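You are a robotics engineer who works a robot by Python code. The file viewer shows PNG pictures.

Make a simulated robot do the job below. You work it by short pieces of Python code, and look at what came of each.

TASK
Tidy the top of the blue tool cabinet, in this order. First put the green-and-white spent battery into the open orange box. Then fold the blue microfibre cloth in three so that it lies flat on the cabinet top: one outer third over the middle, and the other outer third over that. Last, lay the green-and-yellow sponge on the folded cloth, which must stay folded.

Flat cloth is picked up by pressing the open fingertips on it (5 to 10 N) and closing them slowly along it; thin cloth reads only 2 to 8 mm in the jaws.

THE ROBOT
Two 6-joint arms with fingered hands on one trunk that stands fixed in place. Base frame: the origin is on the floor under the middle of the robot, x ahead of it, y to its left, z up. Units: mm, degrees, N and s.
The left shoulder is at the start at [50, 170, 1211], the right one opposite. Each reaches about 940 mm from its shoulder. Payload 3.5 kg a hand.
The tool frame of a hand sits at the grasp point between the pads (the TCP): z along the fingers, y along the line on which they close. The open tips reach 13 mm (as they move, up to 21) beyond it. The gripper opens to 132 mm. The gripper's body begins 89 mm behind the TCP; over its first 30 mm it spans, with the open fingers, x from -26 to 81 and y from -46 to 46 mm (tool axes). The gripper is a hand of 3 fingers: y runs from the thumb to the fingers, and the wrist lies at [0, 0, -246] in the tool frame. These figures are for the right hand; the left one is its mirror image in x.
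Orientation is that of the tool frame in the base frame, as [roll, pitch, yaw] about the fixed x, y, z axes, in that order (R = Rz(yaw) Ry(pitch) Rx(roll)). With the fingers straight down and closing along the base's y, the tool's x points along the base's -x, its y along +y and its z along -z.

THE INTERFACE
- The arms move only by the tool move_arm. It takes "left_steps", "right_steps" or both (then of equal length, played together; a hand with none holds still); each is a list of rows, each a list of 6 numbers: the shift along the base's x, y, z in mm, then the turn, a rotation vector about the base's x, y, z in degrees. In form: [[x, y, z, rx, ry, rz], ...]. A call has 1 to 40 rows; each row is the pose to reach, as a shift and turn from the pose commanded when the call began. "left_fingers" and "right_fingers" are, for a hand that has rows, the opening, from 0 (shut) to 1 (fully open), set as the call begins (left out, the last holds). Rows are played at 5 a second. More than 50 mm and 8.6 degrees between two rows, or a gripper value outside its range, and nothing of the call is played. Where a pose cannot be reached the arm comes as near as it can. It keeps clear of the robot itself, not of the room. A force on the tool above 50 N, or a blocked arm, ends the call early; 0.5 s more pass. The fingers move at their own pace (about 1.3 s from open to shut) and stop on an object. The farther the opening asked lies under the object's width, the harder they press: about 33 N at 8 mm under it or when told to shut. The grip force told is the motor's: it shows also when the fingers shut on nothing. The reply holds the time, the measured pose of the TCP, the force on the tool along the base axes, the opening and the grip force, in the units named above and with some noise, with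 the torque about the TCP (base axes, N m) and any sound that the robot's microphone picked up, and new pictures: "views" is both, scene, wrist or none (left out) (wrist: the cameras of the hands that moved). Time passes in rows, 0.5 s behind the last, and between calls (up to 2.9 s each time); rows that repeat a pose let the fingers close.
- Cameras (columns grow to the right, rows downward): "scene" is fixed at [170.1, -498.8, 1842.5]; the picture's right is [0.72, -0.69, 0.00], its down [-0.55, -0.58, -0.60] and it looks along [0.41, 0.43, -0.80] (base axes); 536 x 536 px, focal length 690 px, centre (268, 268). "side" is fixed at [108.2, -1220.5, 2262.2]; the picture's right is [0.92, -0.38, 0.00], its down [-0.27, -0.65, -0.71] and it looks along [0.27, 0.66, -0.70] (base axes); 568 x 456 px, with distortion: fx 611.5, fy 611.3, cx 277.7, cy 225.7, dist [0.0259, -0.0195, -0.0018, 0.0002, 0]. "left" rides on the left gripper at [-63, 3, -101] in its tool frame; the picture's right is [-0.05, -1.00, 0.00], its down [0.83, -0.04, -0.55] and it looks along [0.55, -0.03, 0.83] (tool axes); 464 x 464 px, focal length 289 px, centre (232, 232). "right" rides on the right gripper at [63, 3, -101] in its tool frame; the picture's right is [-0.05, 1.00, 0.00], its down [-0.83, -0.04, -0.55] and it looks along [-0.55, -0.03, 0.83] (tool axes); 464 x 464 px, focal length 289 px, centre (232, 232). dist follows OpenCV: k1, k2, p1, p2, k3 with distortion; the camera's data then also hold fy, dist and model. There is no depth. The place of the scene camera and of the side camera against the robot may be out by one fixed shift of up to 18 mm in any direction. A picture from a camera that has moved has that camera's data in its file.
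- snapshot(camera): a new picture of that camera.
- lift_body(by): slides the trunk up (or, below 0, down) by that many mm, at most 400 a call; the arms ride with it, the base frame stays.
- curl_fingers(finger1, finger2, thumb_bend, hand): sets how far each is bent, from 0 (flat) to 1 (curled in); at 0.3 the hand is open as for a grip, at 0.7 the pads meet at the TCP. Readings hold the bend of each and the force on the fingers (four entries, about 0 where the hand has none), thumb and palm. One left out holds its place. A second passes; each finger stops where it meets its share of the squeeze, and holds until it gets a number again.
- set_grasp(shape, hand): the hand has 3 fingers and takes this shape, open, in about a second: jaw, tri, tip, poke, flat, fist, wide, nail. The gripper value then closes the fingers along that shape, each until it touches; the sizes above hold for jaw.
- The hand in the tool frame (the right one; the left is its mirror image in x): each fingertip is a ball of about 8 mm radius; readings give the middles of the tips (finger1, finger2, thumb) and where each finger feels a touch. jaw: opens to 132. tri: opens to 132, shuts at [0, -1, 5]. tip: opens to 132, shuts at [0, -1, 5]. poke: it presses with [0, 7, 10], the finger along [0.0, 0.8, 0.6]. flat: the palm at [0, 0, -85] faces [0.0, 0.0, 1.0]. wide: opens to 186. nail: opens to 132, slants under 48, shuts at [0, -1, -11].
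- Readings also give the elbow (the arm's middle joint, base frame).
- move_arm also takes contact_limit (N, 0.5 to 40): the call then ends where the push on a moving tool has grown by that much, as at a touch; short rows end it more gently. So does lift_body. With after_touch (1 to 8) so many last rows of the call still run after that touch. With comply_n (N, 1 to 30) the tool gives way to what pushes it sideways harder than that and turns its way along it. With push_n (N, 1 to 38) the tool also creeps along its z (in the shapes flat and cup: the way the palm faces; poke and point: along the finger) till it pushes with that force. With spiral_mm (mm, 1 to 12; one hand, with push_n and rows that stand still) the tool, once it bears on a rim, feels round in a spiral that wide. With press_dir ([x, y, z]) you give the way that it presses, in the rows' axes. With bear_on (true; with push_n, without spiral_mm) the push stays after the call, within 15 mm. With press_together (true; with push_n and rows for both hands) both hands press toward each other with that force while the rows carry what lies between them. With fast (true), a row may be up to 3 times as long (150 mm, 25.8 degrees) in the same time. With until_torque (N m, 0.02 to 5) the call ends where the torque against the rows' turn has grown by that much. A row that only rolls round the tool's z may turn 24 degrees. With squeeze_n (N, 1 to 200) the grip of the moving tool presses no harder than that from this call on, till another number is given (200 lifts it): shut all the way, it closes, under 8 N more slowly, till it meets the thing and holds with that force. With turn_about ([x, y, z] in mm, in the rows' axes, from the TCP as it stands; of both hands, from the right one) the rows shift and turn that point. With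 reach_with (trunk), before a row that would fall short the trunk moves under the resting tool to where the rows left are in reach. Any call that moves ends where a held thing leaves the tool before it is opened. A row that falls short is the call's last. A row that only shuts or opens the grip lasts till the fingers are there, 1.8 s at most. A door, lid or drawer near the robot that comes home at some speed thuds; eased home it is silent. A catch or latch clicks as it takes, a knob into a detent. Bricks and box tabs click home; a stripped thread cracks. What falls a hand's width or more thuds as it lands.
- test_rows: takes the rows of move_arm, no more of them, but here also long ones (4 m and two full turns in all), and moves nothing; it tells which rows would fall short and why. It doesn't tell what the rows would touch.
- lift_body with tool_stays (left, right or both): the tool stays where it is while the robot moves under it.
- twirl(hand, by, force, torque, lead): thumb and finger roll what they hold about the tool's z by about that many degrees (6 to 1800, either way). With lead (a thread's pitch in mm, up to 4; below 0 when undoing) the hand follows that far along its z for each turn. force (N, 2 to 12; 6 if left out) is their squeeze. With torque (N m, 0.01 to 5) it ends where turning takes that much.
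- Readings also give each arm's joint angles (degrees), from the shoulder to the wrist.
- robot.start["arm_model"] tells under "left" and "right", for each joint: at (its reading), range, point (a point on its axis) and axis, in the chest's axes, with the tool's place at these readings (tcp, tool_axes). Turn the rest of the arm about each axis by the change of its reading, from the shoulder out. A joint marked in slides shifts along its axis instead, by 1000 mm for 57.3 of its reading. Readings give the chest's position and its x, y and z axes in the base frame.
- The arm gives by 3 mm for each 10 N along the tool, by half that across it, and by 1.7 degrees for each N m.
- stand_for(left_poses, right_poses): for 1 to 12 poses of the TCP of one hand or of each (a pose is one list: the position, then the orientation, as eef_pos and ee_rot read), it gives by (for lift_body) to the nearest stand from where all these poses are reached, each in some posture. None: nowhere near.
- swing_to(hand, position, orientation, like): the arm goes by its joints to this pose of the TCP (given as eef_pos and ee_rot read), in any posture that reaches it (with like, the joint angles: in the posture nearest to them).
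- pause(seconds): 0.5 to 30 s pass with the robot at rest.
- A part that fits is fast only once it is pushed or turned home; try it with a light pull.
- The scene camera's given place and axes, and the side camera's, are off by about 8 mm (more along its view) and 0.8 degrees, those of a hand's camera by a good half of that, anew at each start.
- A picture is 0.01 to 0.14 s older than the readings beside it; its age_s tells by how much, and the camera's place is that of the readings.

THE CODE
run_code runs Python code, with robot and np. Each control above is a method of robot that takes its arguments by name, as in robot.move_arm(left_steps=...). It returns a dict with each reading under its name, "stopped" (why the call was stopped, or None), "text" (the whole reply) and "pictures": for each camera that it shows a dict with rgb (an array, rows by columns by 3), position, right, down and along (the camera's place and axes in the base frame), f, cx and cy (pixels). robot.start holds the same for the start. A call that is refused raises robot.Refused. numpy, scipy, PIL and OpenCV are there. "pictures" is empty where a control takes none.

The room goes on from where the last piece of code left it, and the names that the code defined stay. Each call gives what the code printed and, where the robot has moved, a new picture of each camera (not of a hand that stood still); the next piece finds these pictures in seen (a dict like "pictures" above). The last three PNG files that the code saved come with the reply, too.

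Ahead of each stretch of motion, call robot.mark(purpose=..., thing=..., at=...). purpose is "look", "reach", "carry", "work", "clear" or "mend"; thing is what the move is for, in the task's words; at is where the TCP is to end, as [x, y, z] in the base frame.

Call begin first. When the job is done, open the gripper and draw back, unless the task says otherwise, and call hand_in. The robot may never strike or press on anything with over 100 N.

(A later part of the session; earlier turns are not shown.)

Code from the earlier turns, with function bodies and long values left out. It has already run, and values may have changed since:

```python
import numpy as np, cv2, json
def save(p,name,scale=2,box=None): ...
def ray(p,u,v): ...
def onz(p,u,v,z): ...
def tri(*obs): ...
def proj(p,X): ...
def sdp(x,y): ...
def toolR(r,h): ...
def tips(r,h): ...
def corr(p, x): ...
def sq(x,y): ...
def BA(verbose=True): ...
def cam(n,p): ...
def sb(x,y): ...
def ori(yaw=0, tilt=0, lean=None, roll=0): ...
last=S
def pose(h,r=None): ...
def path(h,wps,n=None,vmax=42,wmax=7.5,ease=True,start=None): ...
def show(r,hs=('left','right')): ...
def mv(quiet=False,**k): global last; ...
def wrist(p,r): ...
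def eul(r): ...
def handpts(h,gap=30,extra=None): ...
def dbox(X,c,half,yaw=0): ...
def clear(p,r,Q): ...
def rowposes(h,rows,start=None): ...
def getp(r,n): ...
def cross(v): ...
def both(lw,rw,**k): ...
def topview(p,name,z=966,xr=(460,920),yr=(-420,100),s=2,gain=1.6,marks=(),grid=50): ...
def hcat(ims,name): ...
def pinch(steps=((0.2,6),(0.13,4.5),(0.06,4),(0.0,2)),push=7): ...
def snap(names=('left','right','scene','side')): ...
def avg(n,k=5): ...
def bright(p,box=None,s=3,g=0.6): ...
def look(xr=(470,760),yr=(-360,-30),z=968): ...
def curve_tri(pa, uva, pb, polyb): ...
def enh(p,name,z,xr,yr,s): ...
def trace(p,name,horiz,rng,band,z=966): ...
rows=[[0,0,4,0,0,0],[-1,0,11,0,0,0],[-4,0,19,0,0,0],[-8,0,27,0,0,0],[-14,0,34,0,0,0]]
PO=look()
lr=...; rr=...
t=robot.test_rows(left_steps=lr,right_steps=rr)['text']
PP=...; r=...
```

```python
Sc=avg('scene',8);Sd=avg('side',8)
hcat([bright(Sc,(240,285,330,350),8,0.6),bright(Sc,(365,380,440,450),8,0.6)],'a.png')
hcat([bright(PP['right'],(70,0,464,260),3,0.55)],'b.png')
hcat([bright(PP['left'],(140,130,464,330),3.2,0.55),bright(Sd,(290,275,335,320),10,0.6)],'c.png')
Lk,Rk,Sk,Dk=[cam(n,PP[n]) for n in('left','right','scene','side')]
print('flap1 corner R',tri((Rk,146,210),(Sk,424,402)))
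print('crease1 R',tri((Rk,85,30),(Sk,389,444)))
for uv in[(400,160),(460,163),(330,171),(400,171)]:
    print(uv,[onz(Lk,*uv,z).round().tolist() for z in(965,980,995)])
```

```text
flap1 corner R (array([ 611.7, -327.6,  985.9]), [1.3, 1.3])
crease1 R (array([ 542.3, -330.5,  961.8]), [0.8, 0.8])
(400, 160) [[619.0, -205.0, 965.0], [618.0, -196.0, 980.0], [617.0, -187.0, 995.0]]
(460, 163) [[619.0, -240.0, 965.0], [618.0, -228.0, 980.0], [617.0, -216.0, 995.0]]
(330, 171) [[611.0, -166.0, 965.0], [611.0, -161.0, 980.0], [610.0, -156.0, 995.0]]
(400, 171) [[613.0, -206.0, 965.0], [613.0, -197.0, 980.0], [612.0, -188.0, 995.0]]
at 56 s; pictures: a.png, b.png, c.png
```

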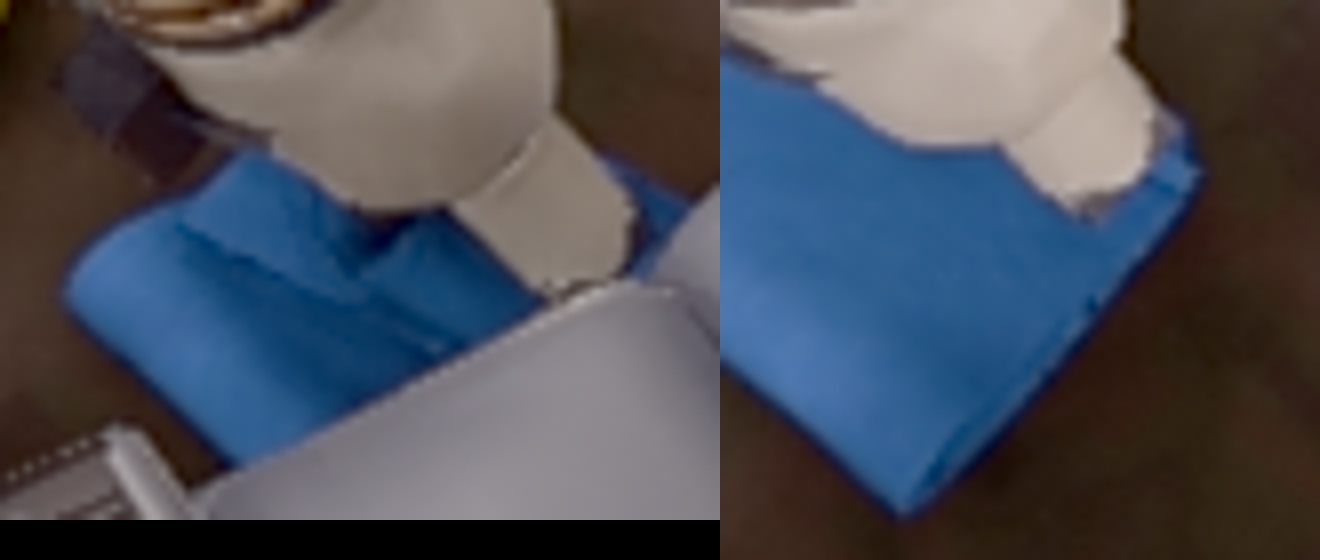

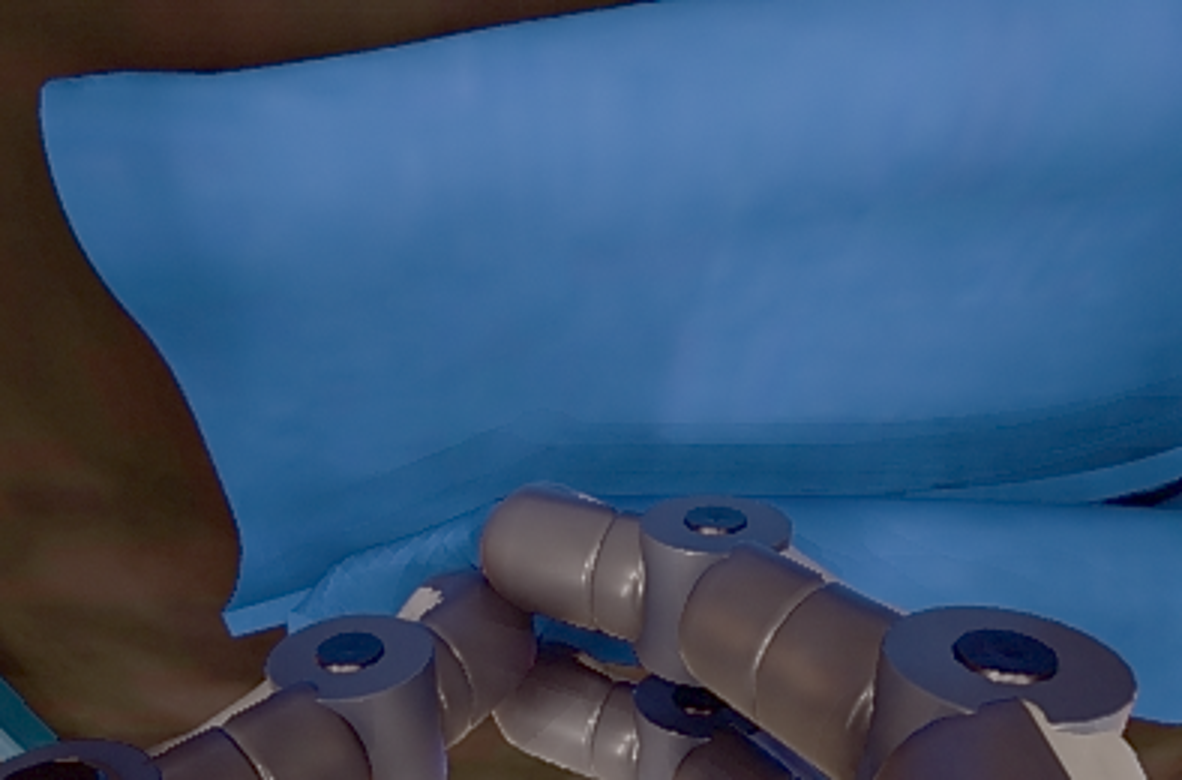

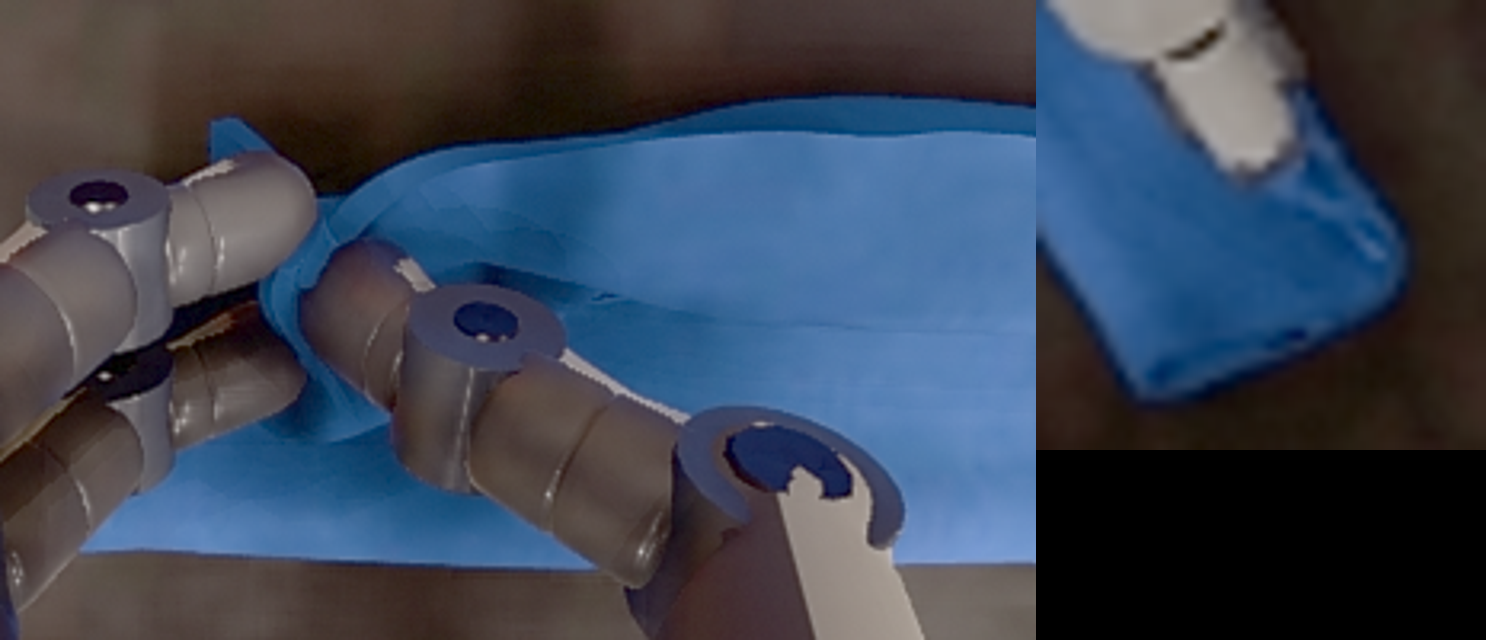

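```python
robot.mark(purpose='mend',thing='blue microfibre cloth',at=[630,-112,1000])
lr,rr=both([([612,-112,1009],ori(0,23,0)),([632,-112,1000],ori(0,23,0))],[([606,-281,1007],ori(0,23,0)),([620,-281,1000],ori(0,23,0))],vmax=11,wmax=4)
r=mv(left_steps=lr,right_steps=rr)
def look2():
    P={n:avg(n,4) for n in('left','right','scene','side')}
    hcat([bright(P['left'],(100,100,464,400),2,0.55),bright(P['right'],(40,0,464,300),2,0.55)],'a.png')
    hcat([bright(P['scene'],(235,270,345,355),6.5,0.6),bright(P['scene'],(340,360,455,455),6.5,0.6)],'b.png')
    hcat([bright(P['side'],(250,230,350,325),7,0.6),topview(P['scene'],'scene',z=970,xr=(470,720),yr=(-360,-30),s=2.3)],'c.png')
    return P
PQ=look2()
```

```text
t 57.5 stopped: None
left {'eef_pos': [631.0, -112.2, 1001.3], 'ee_rot': [-180.0, 22.8, -179.9], 'contact_force': [-0.5, 0.0, 0.0], 'wrist_torque': [0.02, 0.02, 0.0], 'finger_gap': 10.6, 'finger_force': 33.2, 'bend': [0.71, 0.71, 0.68], 'finger forces': [0.0, 0.1, 0.0, 0.0, 0.1, 0.0], 'fingertips': [[-12.4, 8.2, 3.0], [12.0, 8.4, 1.1], [-0.2, -5.5, -0.1]], 'joint angles': [-30.2, 91.9, 0.0, 8.0, -11.9, -72.1, 121.9]}
right {'eef_pos': [619.9, -282.5, 999.1], 'ee_rot': [-179.9, 23.1, -179.9], 'contact_force': [0.3, 0.1, 0.2], 'wrist_torque': [-0.01, -0.02, -0.03], 'finger_gap': 3.8, 'finger_force': 33.0, 'bend': [0.72, 0.72, 0.7], 'finger forces': [0.1, 0.1, 0.1, 0.0, 0.0, 0.0], 'fingertips': [[12.2, 5.5, 3.5], [-12.4, 4.7, 3.0], [-0.5, -4.6, 1.4]], 'joint angles': [13.2, 92.0, 0.0, 3.7, 5.4, -69.4, -104.2]}
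at 58 s; pictures: scene, right, left, side, a.png, b.png, c.png
```

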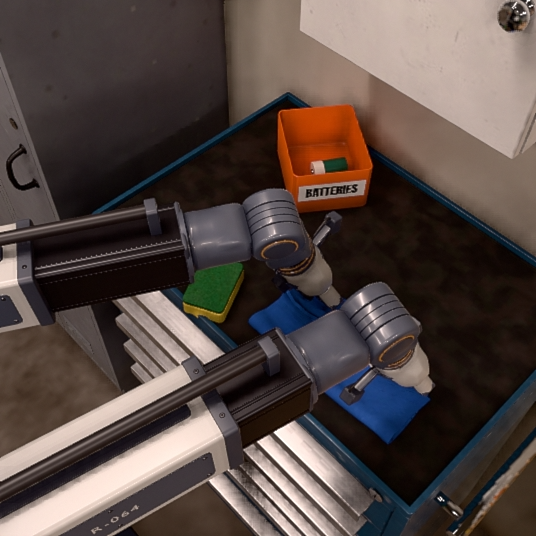

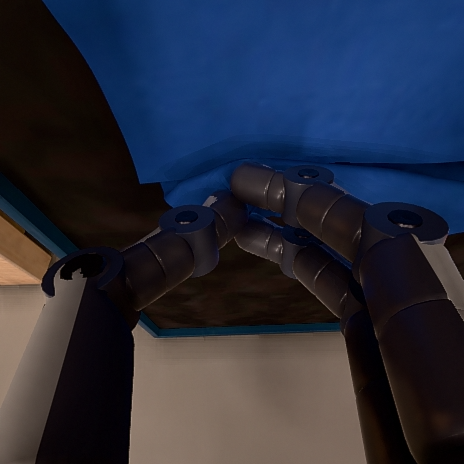

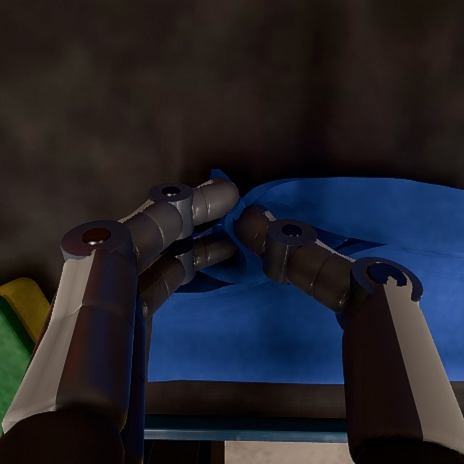

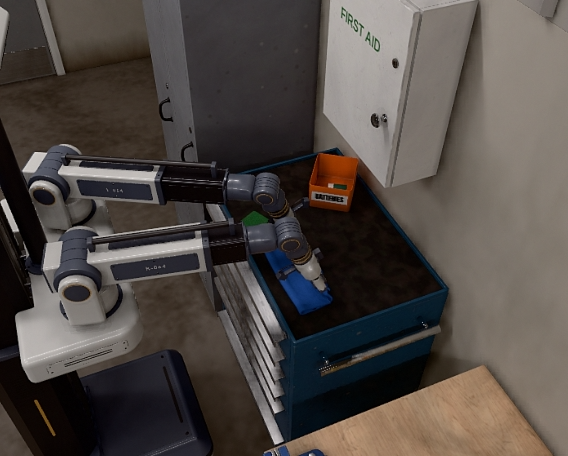

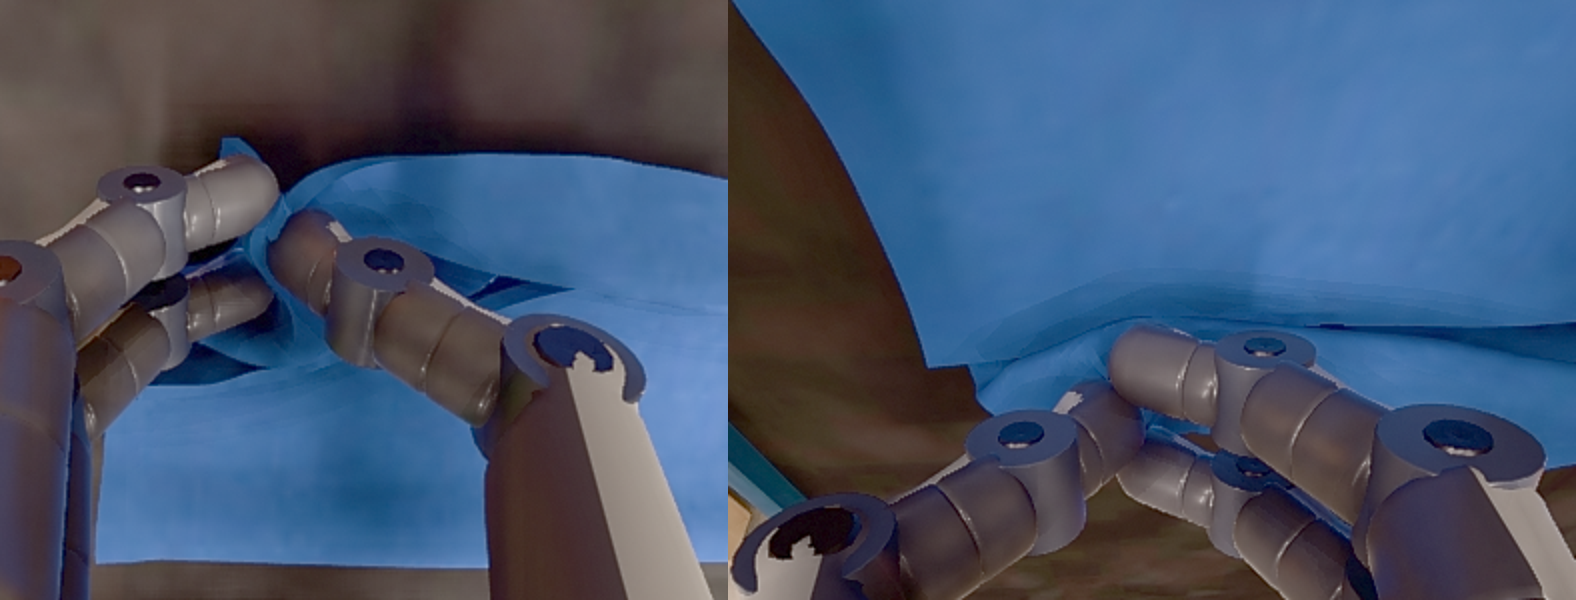

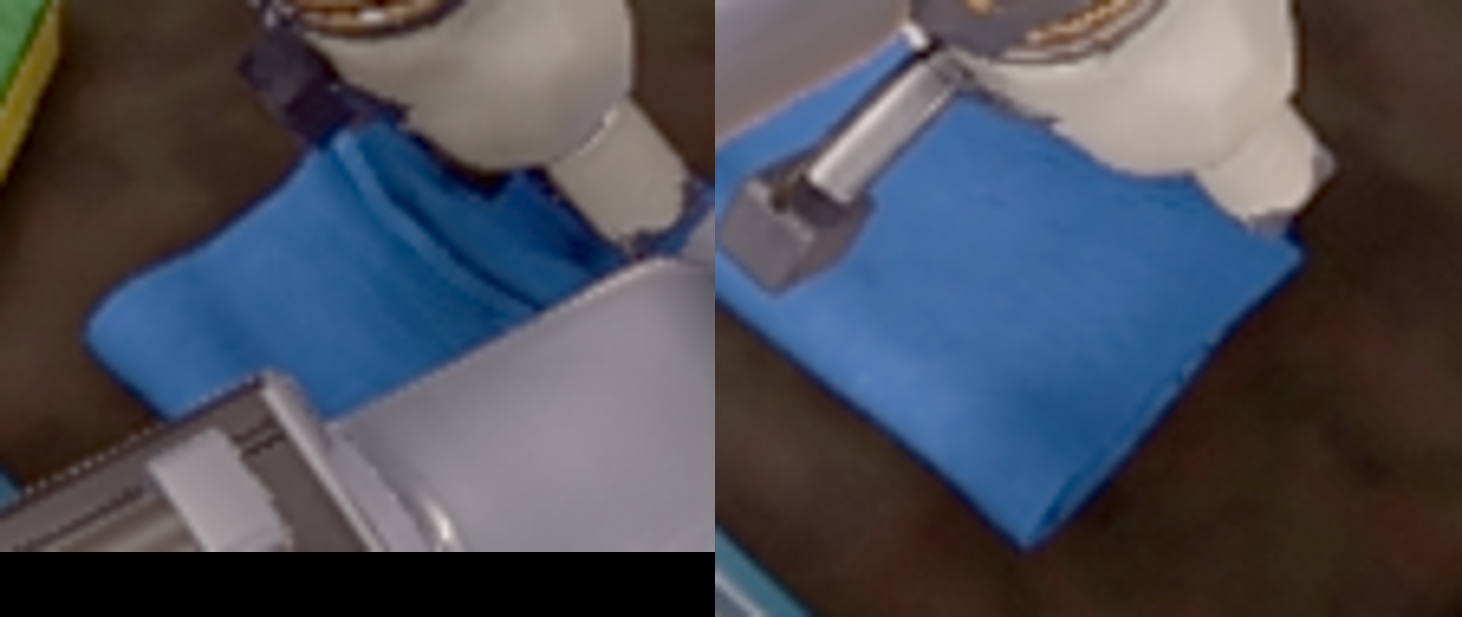

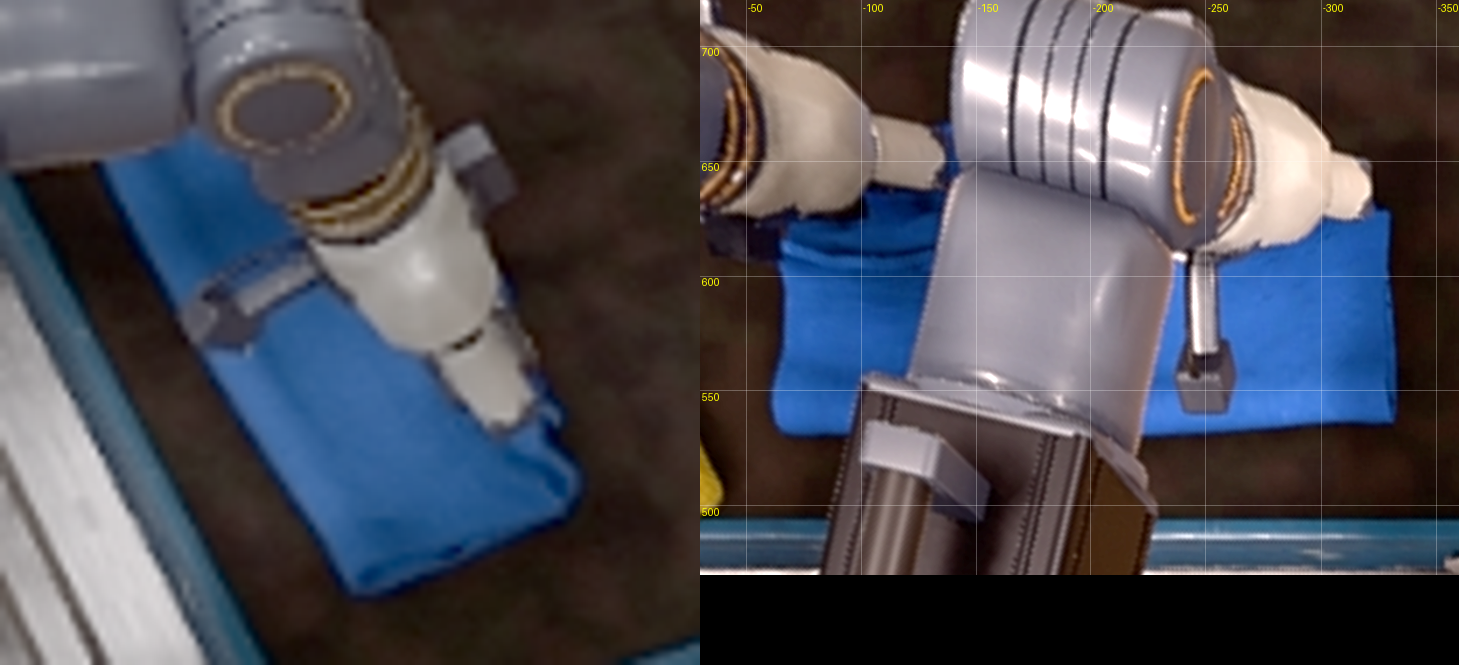

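```python
Lk,Rk,Sk,Dk=[cam(n,PQ[n]) for n in('left','right','scene','side')]
poly=[(235+a/6.5,270+b/6.5) for a,b in[(335,140),(365,190),(400,225),(450,265),(500,295),(535,310)]]
for uv in[(178,293),(200,293),(225,289),(245,283)]: print(uv,curve_tri(Lk,uv,Sk,poly))
print('R corner',tri((Rk,139,184),(Sk,340+(1303-715)/6.5,360+258/6.5)))
print('crease1', onz(Sk,235+88/6.5,270+335/6.5,968).round(),onz(Sk,340+(1028-715)/6.5,360+548/6.5,964).round(),onz(Lk,300,383,972).round())
print('flap1 edge mid',[onz(Rk,*uv,972).round().tolist() for uv in[(340,163),(400,163),(460,162)]])
print('far edge',[onz(Lk,*uv,995).round().tolist() for uv in[(300,178),(400,180),(460,189)]])
print('left corner',[onz(Lk,213,170,z).round().tolist() for z in(975,985,995)])
bright(PQ['left'],(150,140,420,320),5,0.5).save('a.png')
bright(PQ['right'],(110,110,464,260),4,0.5).save('b.png')
bright(PO['left'],(150,110,420,320),5,0.5).save('c.png')
```

```text
(178, 293) (array([596.1, -87.3, 994.5]), np.float64(0.1))
(200, 293) (array([595.5, -97.4, 992. ]), np.float64(0.1))
(225, 289) (array([ 596.7, -109.2,  988.9]), np.float64(0.1))
(245, 283) (array([ 599.1, -119.1,  985.9]), np.float64(0.1))
R corner (array([ 629.7, -328.7,  968.6]), [1.2, 1.2])
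crease1 [534. -64. 968.] [ 539. -330.  964.] [ 533. -156.  972.]
flap1 edge mid [[620.0, -236.0, 972.0], [622.0, -210.0, 972.0], [624.0, -184.0, 972.0]]
far edge [[651.0, -139.0, 995.0], [653.0, -183.0, 995.0], [650.0, -211.0, 995.0]]
left corner [[653.0, -101.0, 975.0], [653.0, -101.0, 985.0], [653.0, -102.0, 995.0]]
at 58 s; pictures: a.png, b.png, c.png
```

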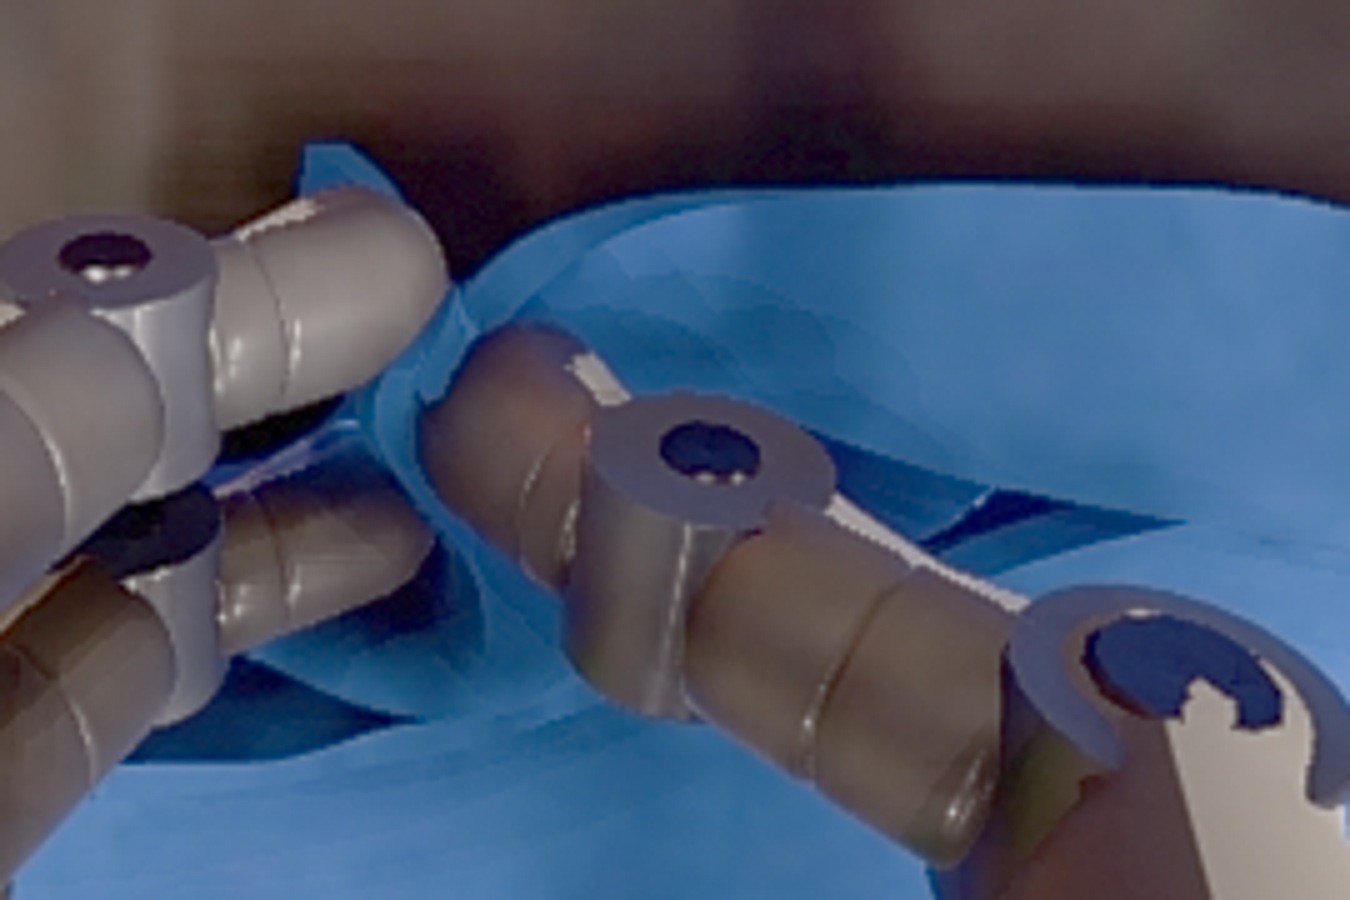

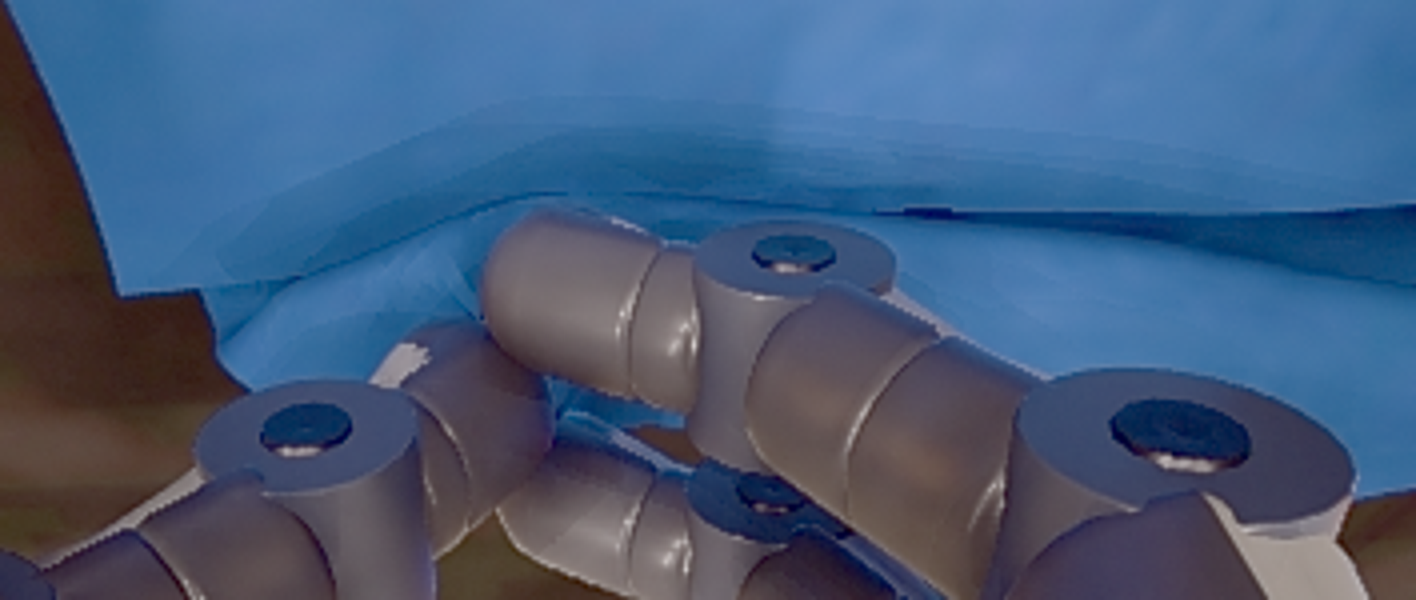

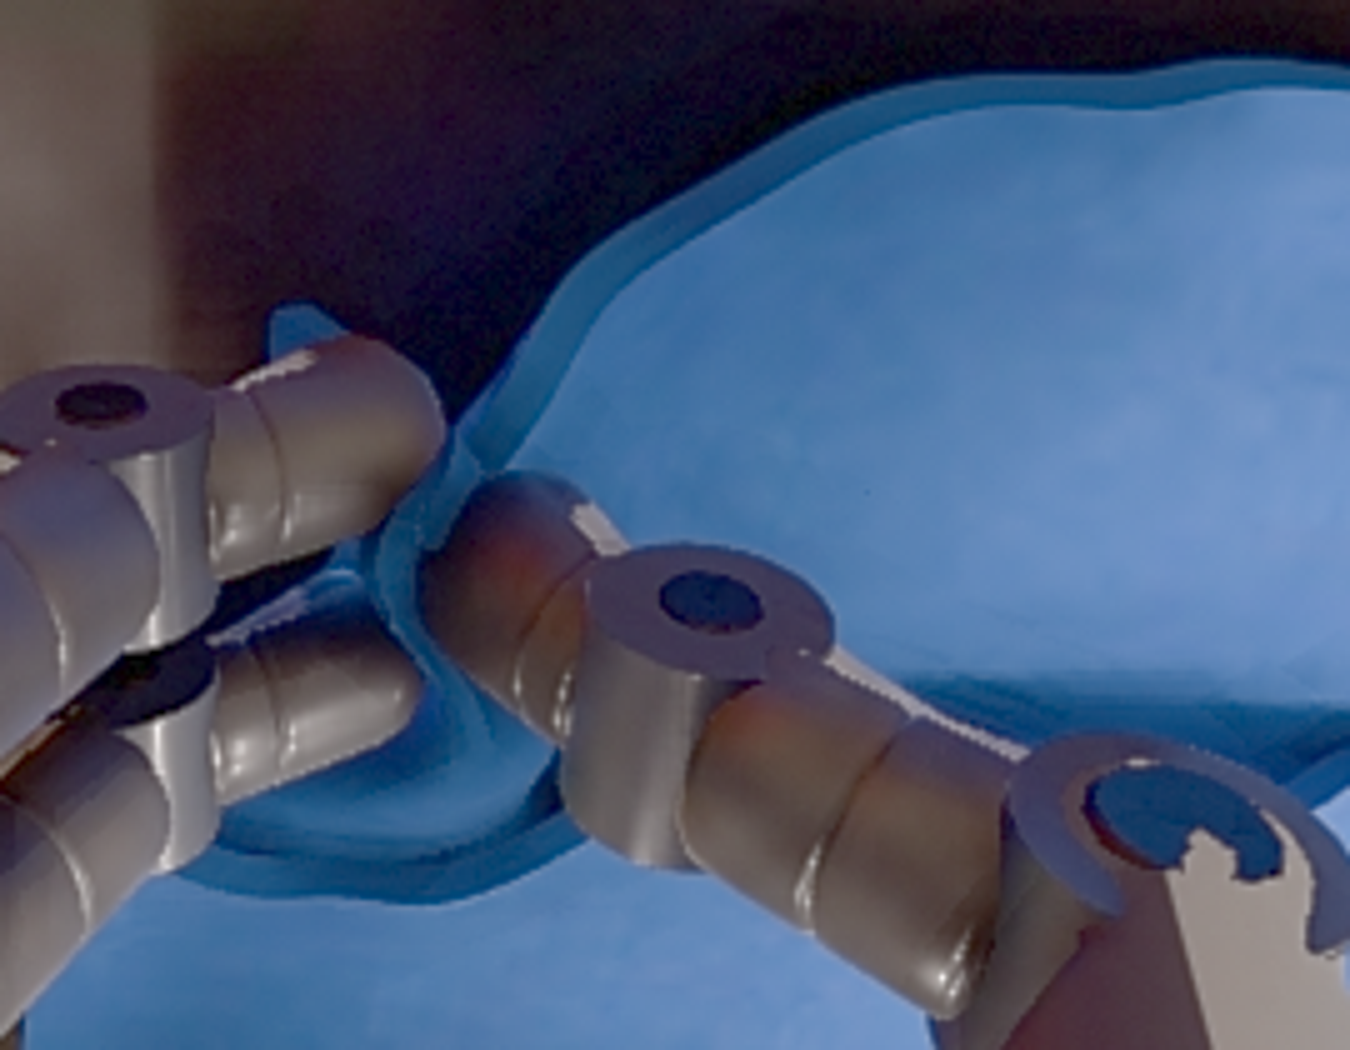

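```python
print([onz(Rk,165,199,z).round().tolist() for z in(964,970,980)],[onz(Rk,160,182,z).round().tolist() for z in(964,970)])
print(tri((Rk,165,199),(Dk,250+582/7,230+480/7)),tri((Rk,165,199),(Sk,340+(1298-715)/6.5,360+238/6.5)))
Sd=avg('side',10)
hcat([bright(Sd,(295,280,340,320),16,0.6),bright(avg('scene',8),(400,380,445,420),16,0.6)],'a.png')
for tl_,x in((60,640),(70,610),(70,595),(75,590)):
    rows=path('left',[([x,-112,1005],ori(0,tl_,0))])
    print(tl_,x,robot.test_rows(left_steps=rows)['text'][:200])
for tl_,x in((30,600),(35,595)):
    rows=path('right',[([x,-282,1000],ori(0,tl_,0))])
    print(tl_,x,robot.test_rows(right_steps=rows)['text'][:200])
```

```text
[[649.0, -321.0, 964.0], [641.0, -318.0, 970.0], [629.0, -314.0, 980.0]] [[635.0, -320.0, 964.0], [629.0, -317.0, 970.0]]
(array([ 640.6, -318.4,  969.8]), [0.7, 0.7]) (array([ 635.9, -321.5,  969.2]), [5.9, 5.9])
60 640 every row is in reach
left fingertips at the last pose, as now bent (base frame): [[648.0, -104.0, 1014.0], [636.0, -104.0, 994.0], [640.0, -118.0, 1005.0]]
70 610 left hand would fall short: row 8 (row 8: joint 6 at its end (1 is at the shoulder); short by 2.0 mm and 4.0 degrees; another posture of the arm reaches the last pose; with reach_with the robot looks 
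70 595 left hand would fall short: row 8 (row 8: joint 6 at its end (1 is at the shoulder); short by 4.0 mm and 4.0 degrees; another posture of the arm reaches the last pose; with reach_with the robot looks 
75 590 left hand would fall short: row 7, 8 (row 7: joint 6 at its end (1 is at the shoulder); short by 5.0 mm and 5.0 degrees; another posture of the arm reaches the last pose; with reach_with the robot loo
30 600 every row is in reach
right fingertips at the last pose, as now bent (base frame): [[591.0, -275.0, 992.0], [612.0, -276.0, 1004.0], [600.0, -286.0, 1000.0]]
35 595 right hand would fall short: row 2 (row 2: joint 3 at its end (1 is at the shoulder); short by 3.0 mm and 1.0 degrees; the last pose is in reach with the trunk moved by -100.0 mm; with reach_with the
at 58 s; pictures: scene, side, a.png
```

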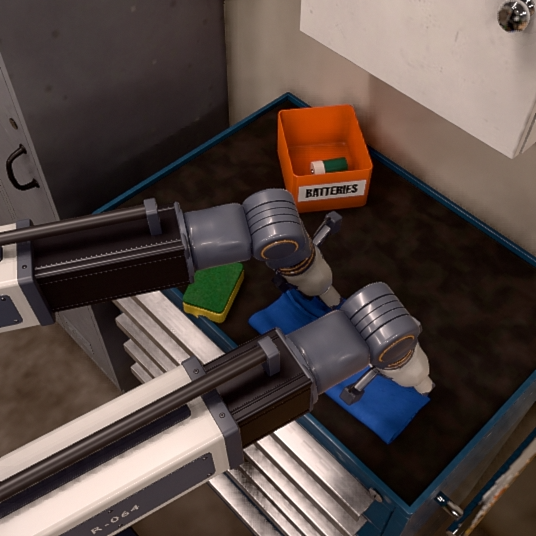

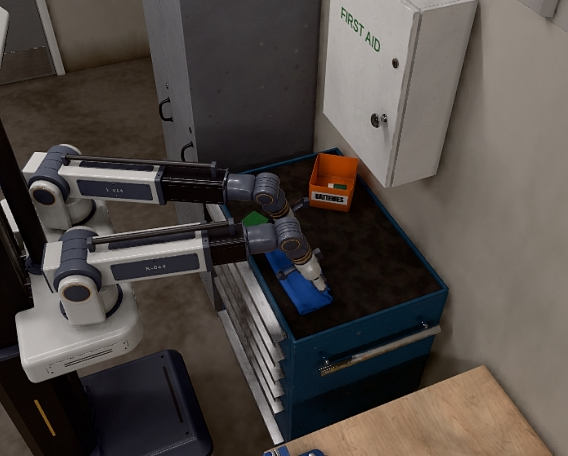

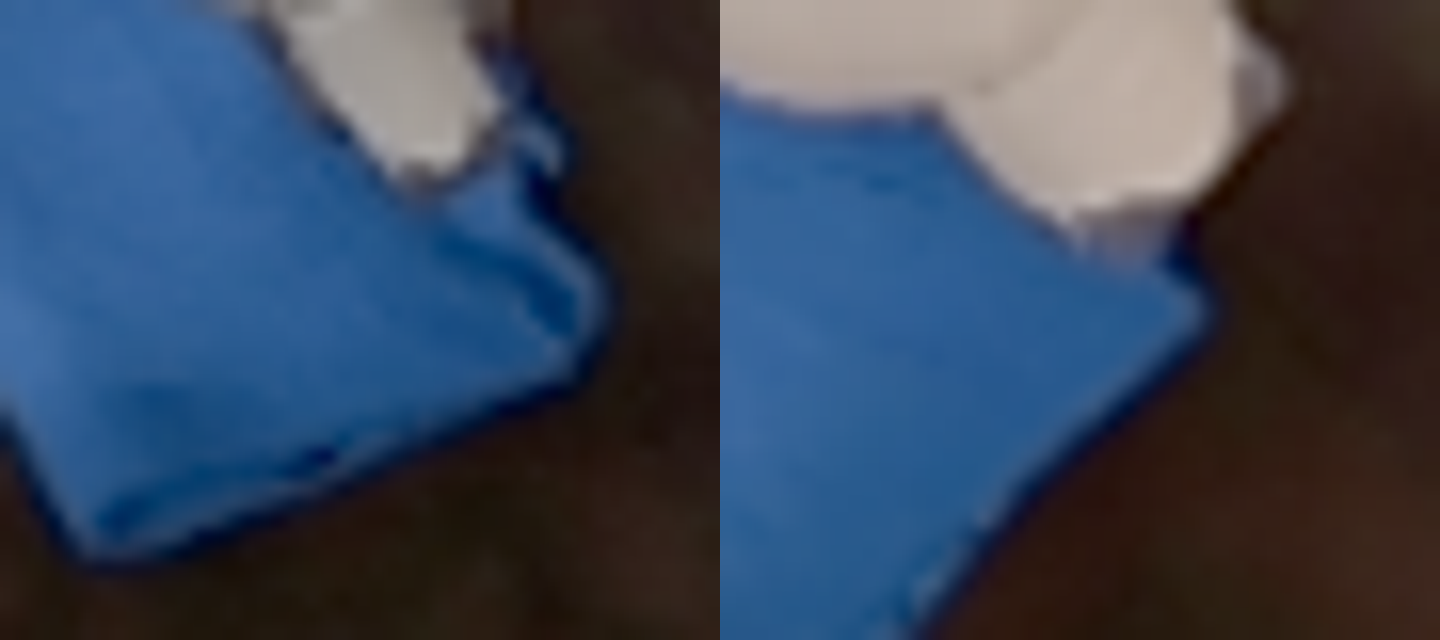

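```python
lr,rr=both([([658,-115,1009],ori(0,46,0))],[([624,-282,1000],ori(0,28,0))],vmax=10,wmax=6)
t=robot.test_rows(left_steps=lr,right_steps=rr)['text'];print(len(lr),t)
if t.startswith('every row'):
    r=mv(left_steps=lr,right_steps=rr)
    PR=look2()
```

```text
5 every row is in reach
left fingertips at the last pose, as now bent (base frame): [[668.0, -107.0, 1016.0], [651.0, -107.0, 999.0], [658.0, -121.0, 1009.0]]
right fingertips at the last pose, as now bent (base frame): [[615.0, -275.0, 993.0], [636.0, -276.0, 1004.0], [624.0, -286.0, 1000.0]]
t 59.0 stopped: None
left {'eef_pos': [657.4, -115.9, 1010.2], 'ee_rot': [179.7, 46.4, 179.7], 'contact_force': [0.5, -0.4, -0.6], 'wrist_torque': [0.0, 0.03, -0.01], 'finger_gap': 10.6, 'finger_force': 33.4, 'bend': [0.71, 0.71, 0.68], 'finger forces': [0.1, 0.0, 0.1, 0.1, 0.1, 0.0], 'fingertips': [[-12.4, 8.2, 3.0], [12.0, 8.4, 1.1], [-0.2, -5.5, -0.1]], 'joint angles': [-33.7, 86.6, 0.0, 5.5, -31.8, -50.2, 136.2]}
right {'eef_pos': [623.5, -281.2, 999.6], 'ee_rot': [179.6, 28.2, 179.7], 'contact_force': [-1.0, 0.4, -0.1], 'wrist_torque': [0.0, -0.01, -0.01], 'finger_gap': 3.8, 'finger_force': 33.1, 'bend': [0.72, 0.72, 0.7], 'finger forces': [0.1, 0.1, 0.1, 0.0, 0.1, 0.1], 'fingertips': [[12.2, 5.5, 3.5], [-12.4, 4.7, 3.0], [-0.5, -4.6, 1.4]], 'joint angles': [13.7, 90.9, 0.0, 2.8, 7.4, -63.6, -105.1]}
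at 59 s; pictures: scene, right, left, side, a.png, b.png, c.png
```

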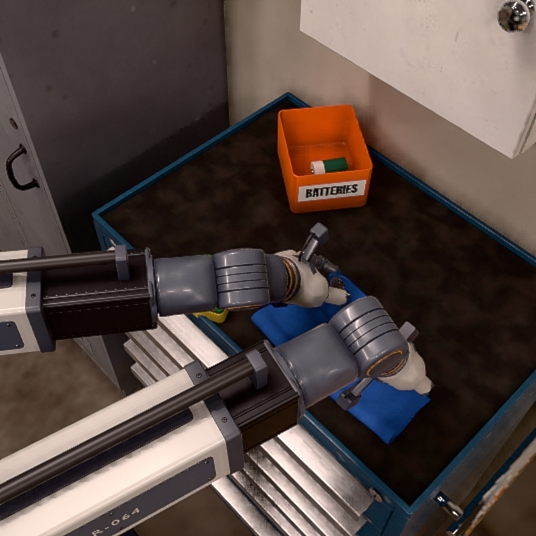

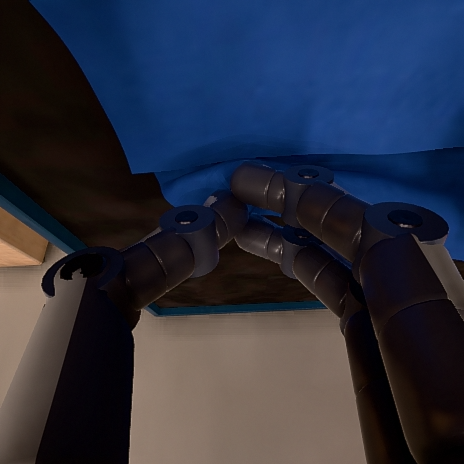

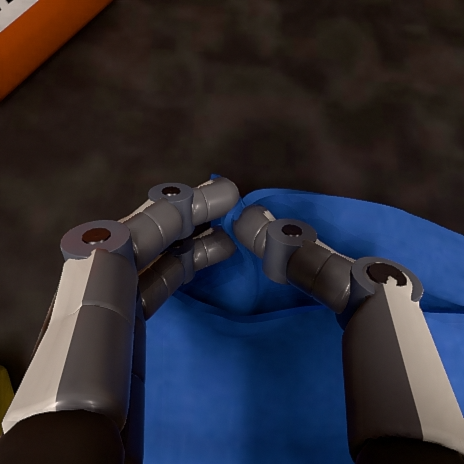

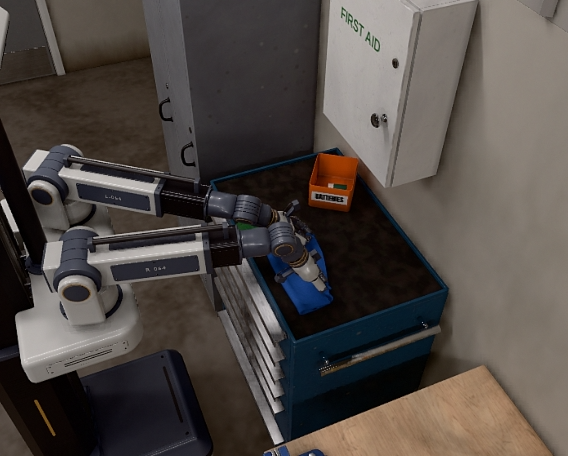

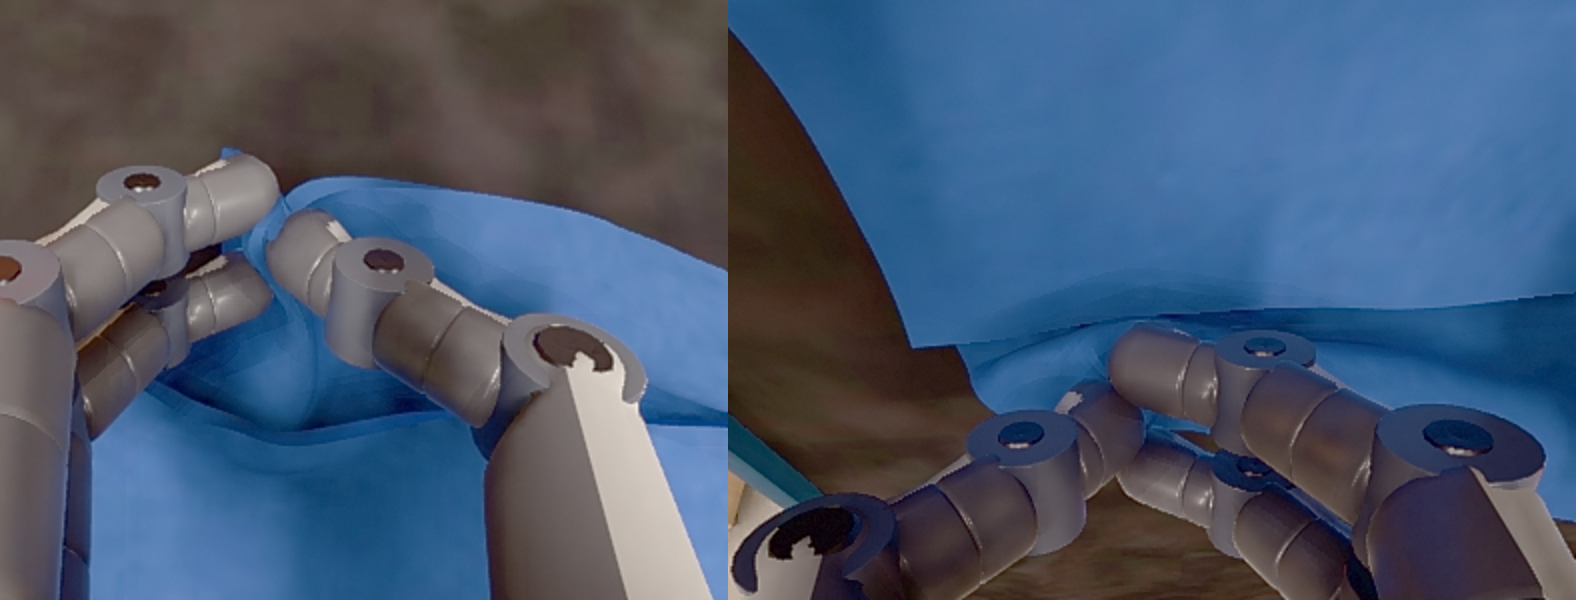

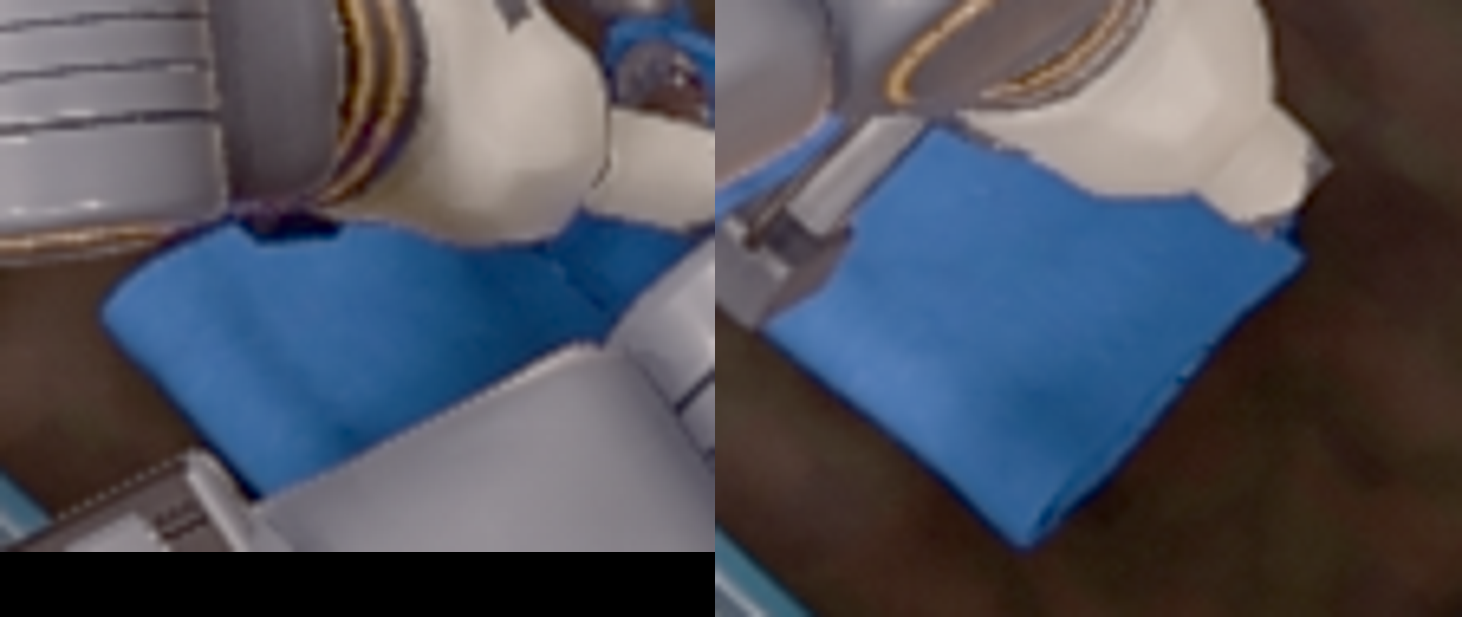

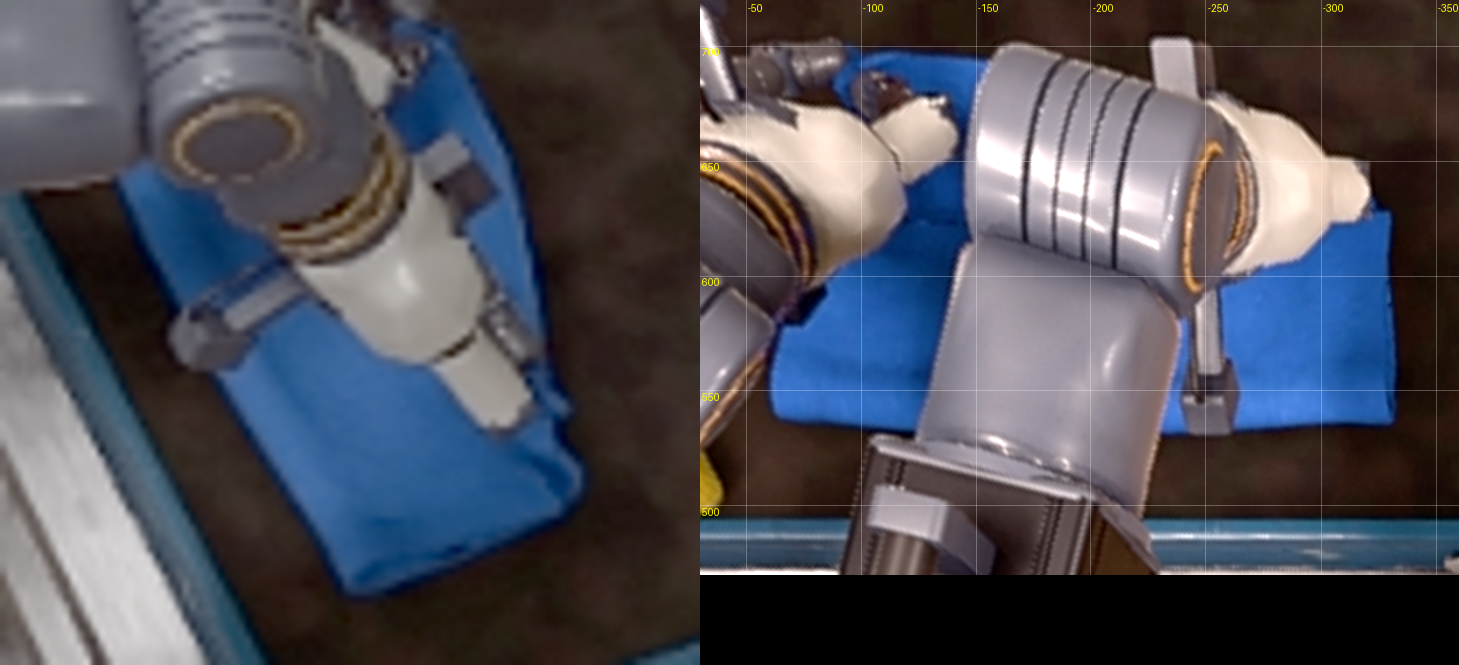

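```python
robot.mark(purpose='work',thing='blue microfibre cloth',at=[610,-113,1002])
lr,rr=both([([634,-114,1011],ori(0,56,0)),([610,-113,1002],ori(0,61,0))],[([616,-282,1000],ori(0,30,0)),([606,-283,997],ori(0,31,0))],vmax=10,wmax=5)
t=robot.test_rows(left_steps=lr,right_steps=rr)['text'];print(len(lr),t)
if t.startswith('every row'):
    r=mv(left_steps=lr,right_steps=rr)
    PS=look2()
```

```text
6 every row is in reach
left fingertips at the last pose, as now bent (base frame): [[619.0, -104.0, 1010.0], [606.0, -104.0, 989.0], [610.0, -118.0, 1001.0]]
right fingertips at the last pose, as now bent (base frame): [[598.0, -277.0, 989.0], [618.0, -277.0, 1002.0], [607.0, -287.0, 997.0]]
t 60.7 stopped: None
left {'eef_pos': [610.7, -113.7, 1000.0], 'ee_rot': [-179.9, 60.7, -180.0], 'contact_force': [-0.2, -0.5, -0.2], 'wrist_torque': [0.01, 0.01, 0.01], 'finger_gap': 10.5, 'finger_force': 33.3, 'bend': [0.71, 0.71, 0.68], 'finger forces': [0.0, 0.1, 0.0, 0.0, 0.0, 0.1], 'fingertips': [[-12.4, 8.2, 3.0], [12.0, 8.4, 1.1], [-0.2, -5.5, -0.1]], 'joint angles': [-39.2, 78.7, 0.0, 1.9, -57.7, -40.6, 162.0]}
right {'eef_pos': [605.9, -283.7, 997.8], 'ee_rot': [-179.8, 30.9, -180.0], 'contact_force': [0.8, 0.8, -0.7], 'wrist_torque': [0.04, -0.02, -0.01], 'finger_gap': 3.8, 'finger_force': 33.5, 'bend': [0.72, 0.72, 0.7], 'finger forces': [0.1, 0.0, 0.0, 0.0, 0.0, 0.1], 'fingertips': [[12.2, 5.5, 3.5], [-12.4, 4.7, 3.0], [-0.5, -4.6, 1.4]], 'joint angles': [14.5, 90.0, 0.0, 1.3, 8.2, -60.2, -106.6]}
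at 61 s; pictures: scene, right, left, side, a.png, b.png, c.png
```

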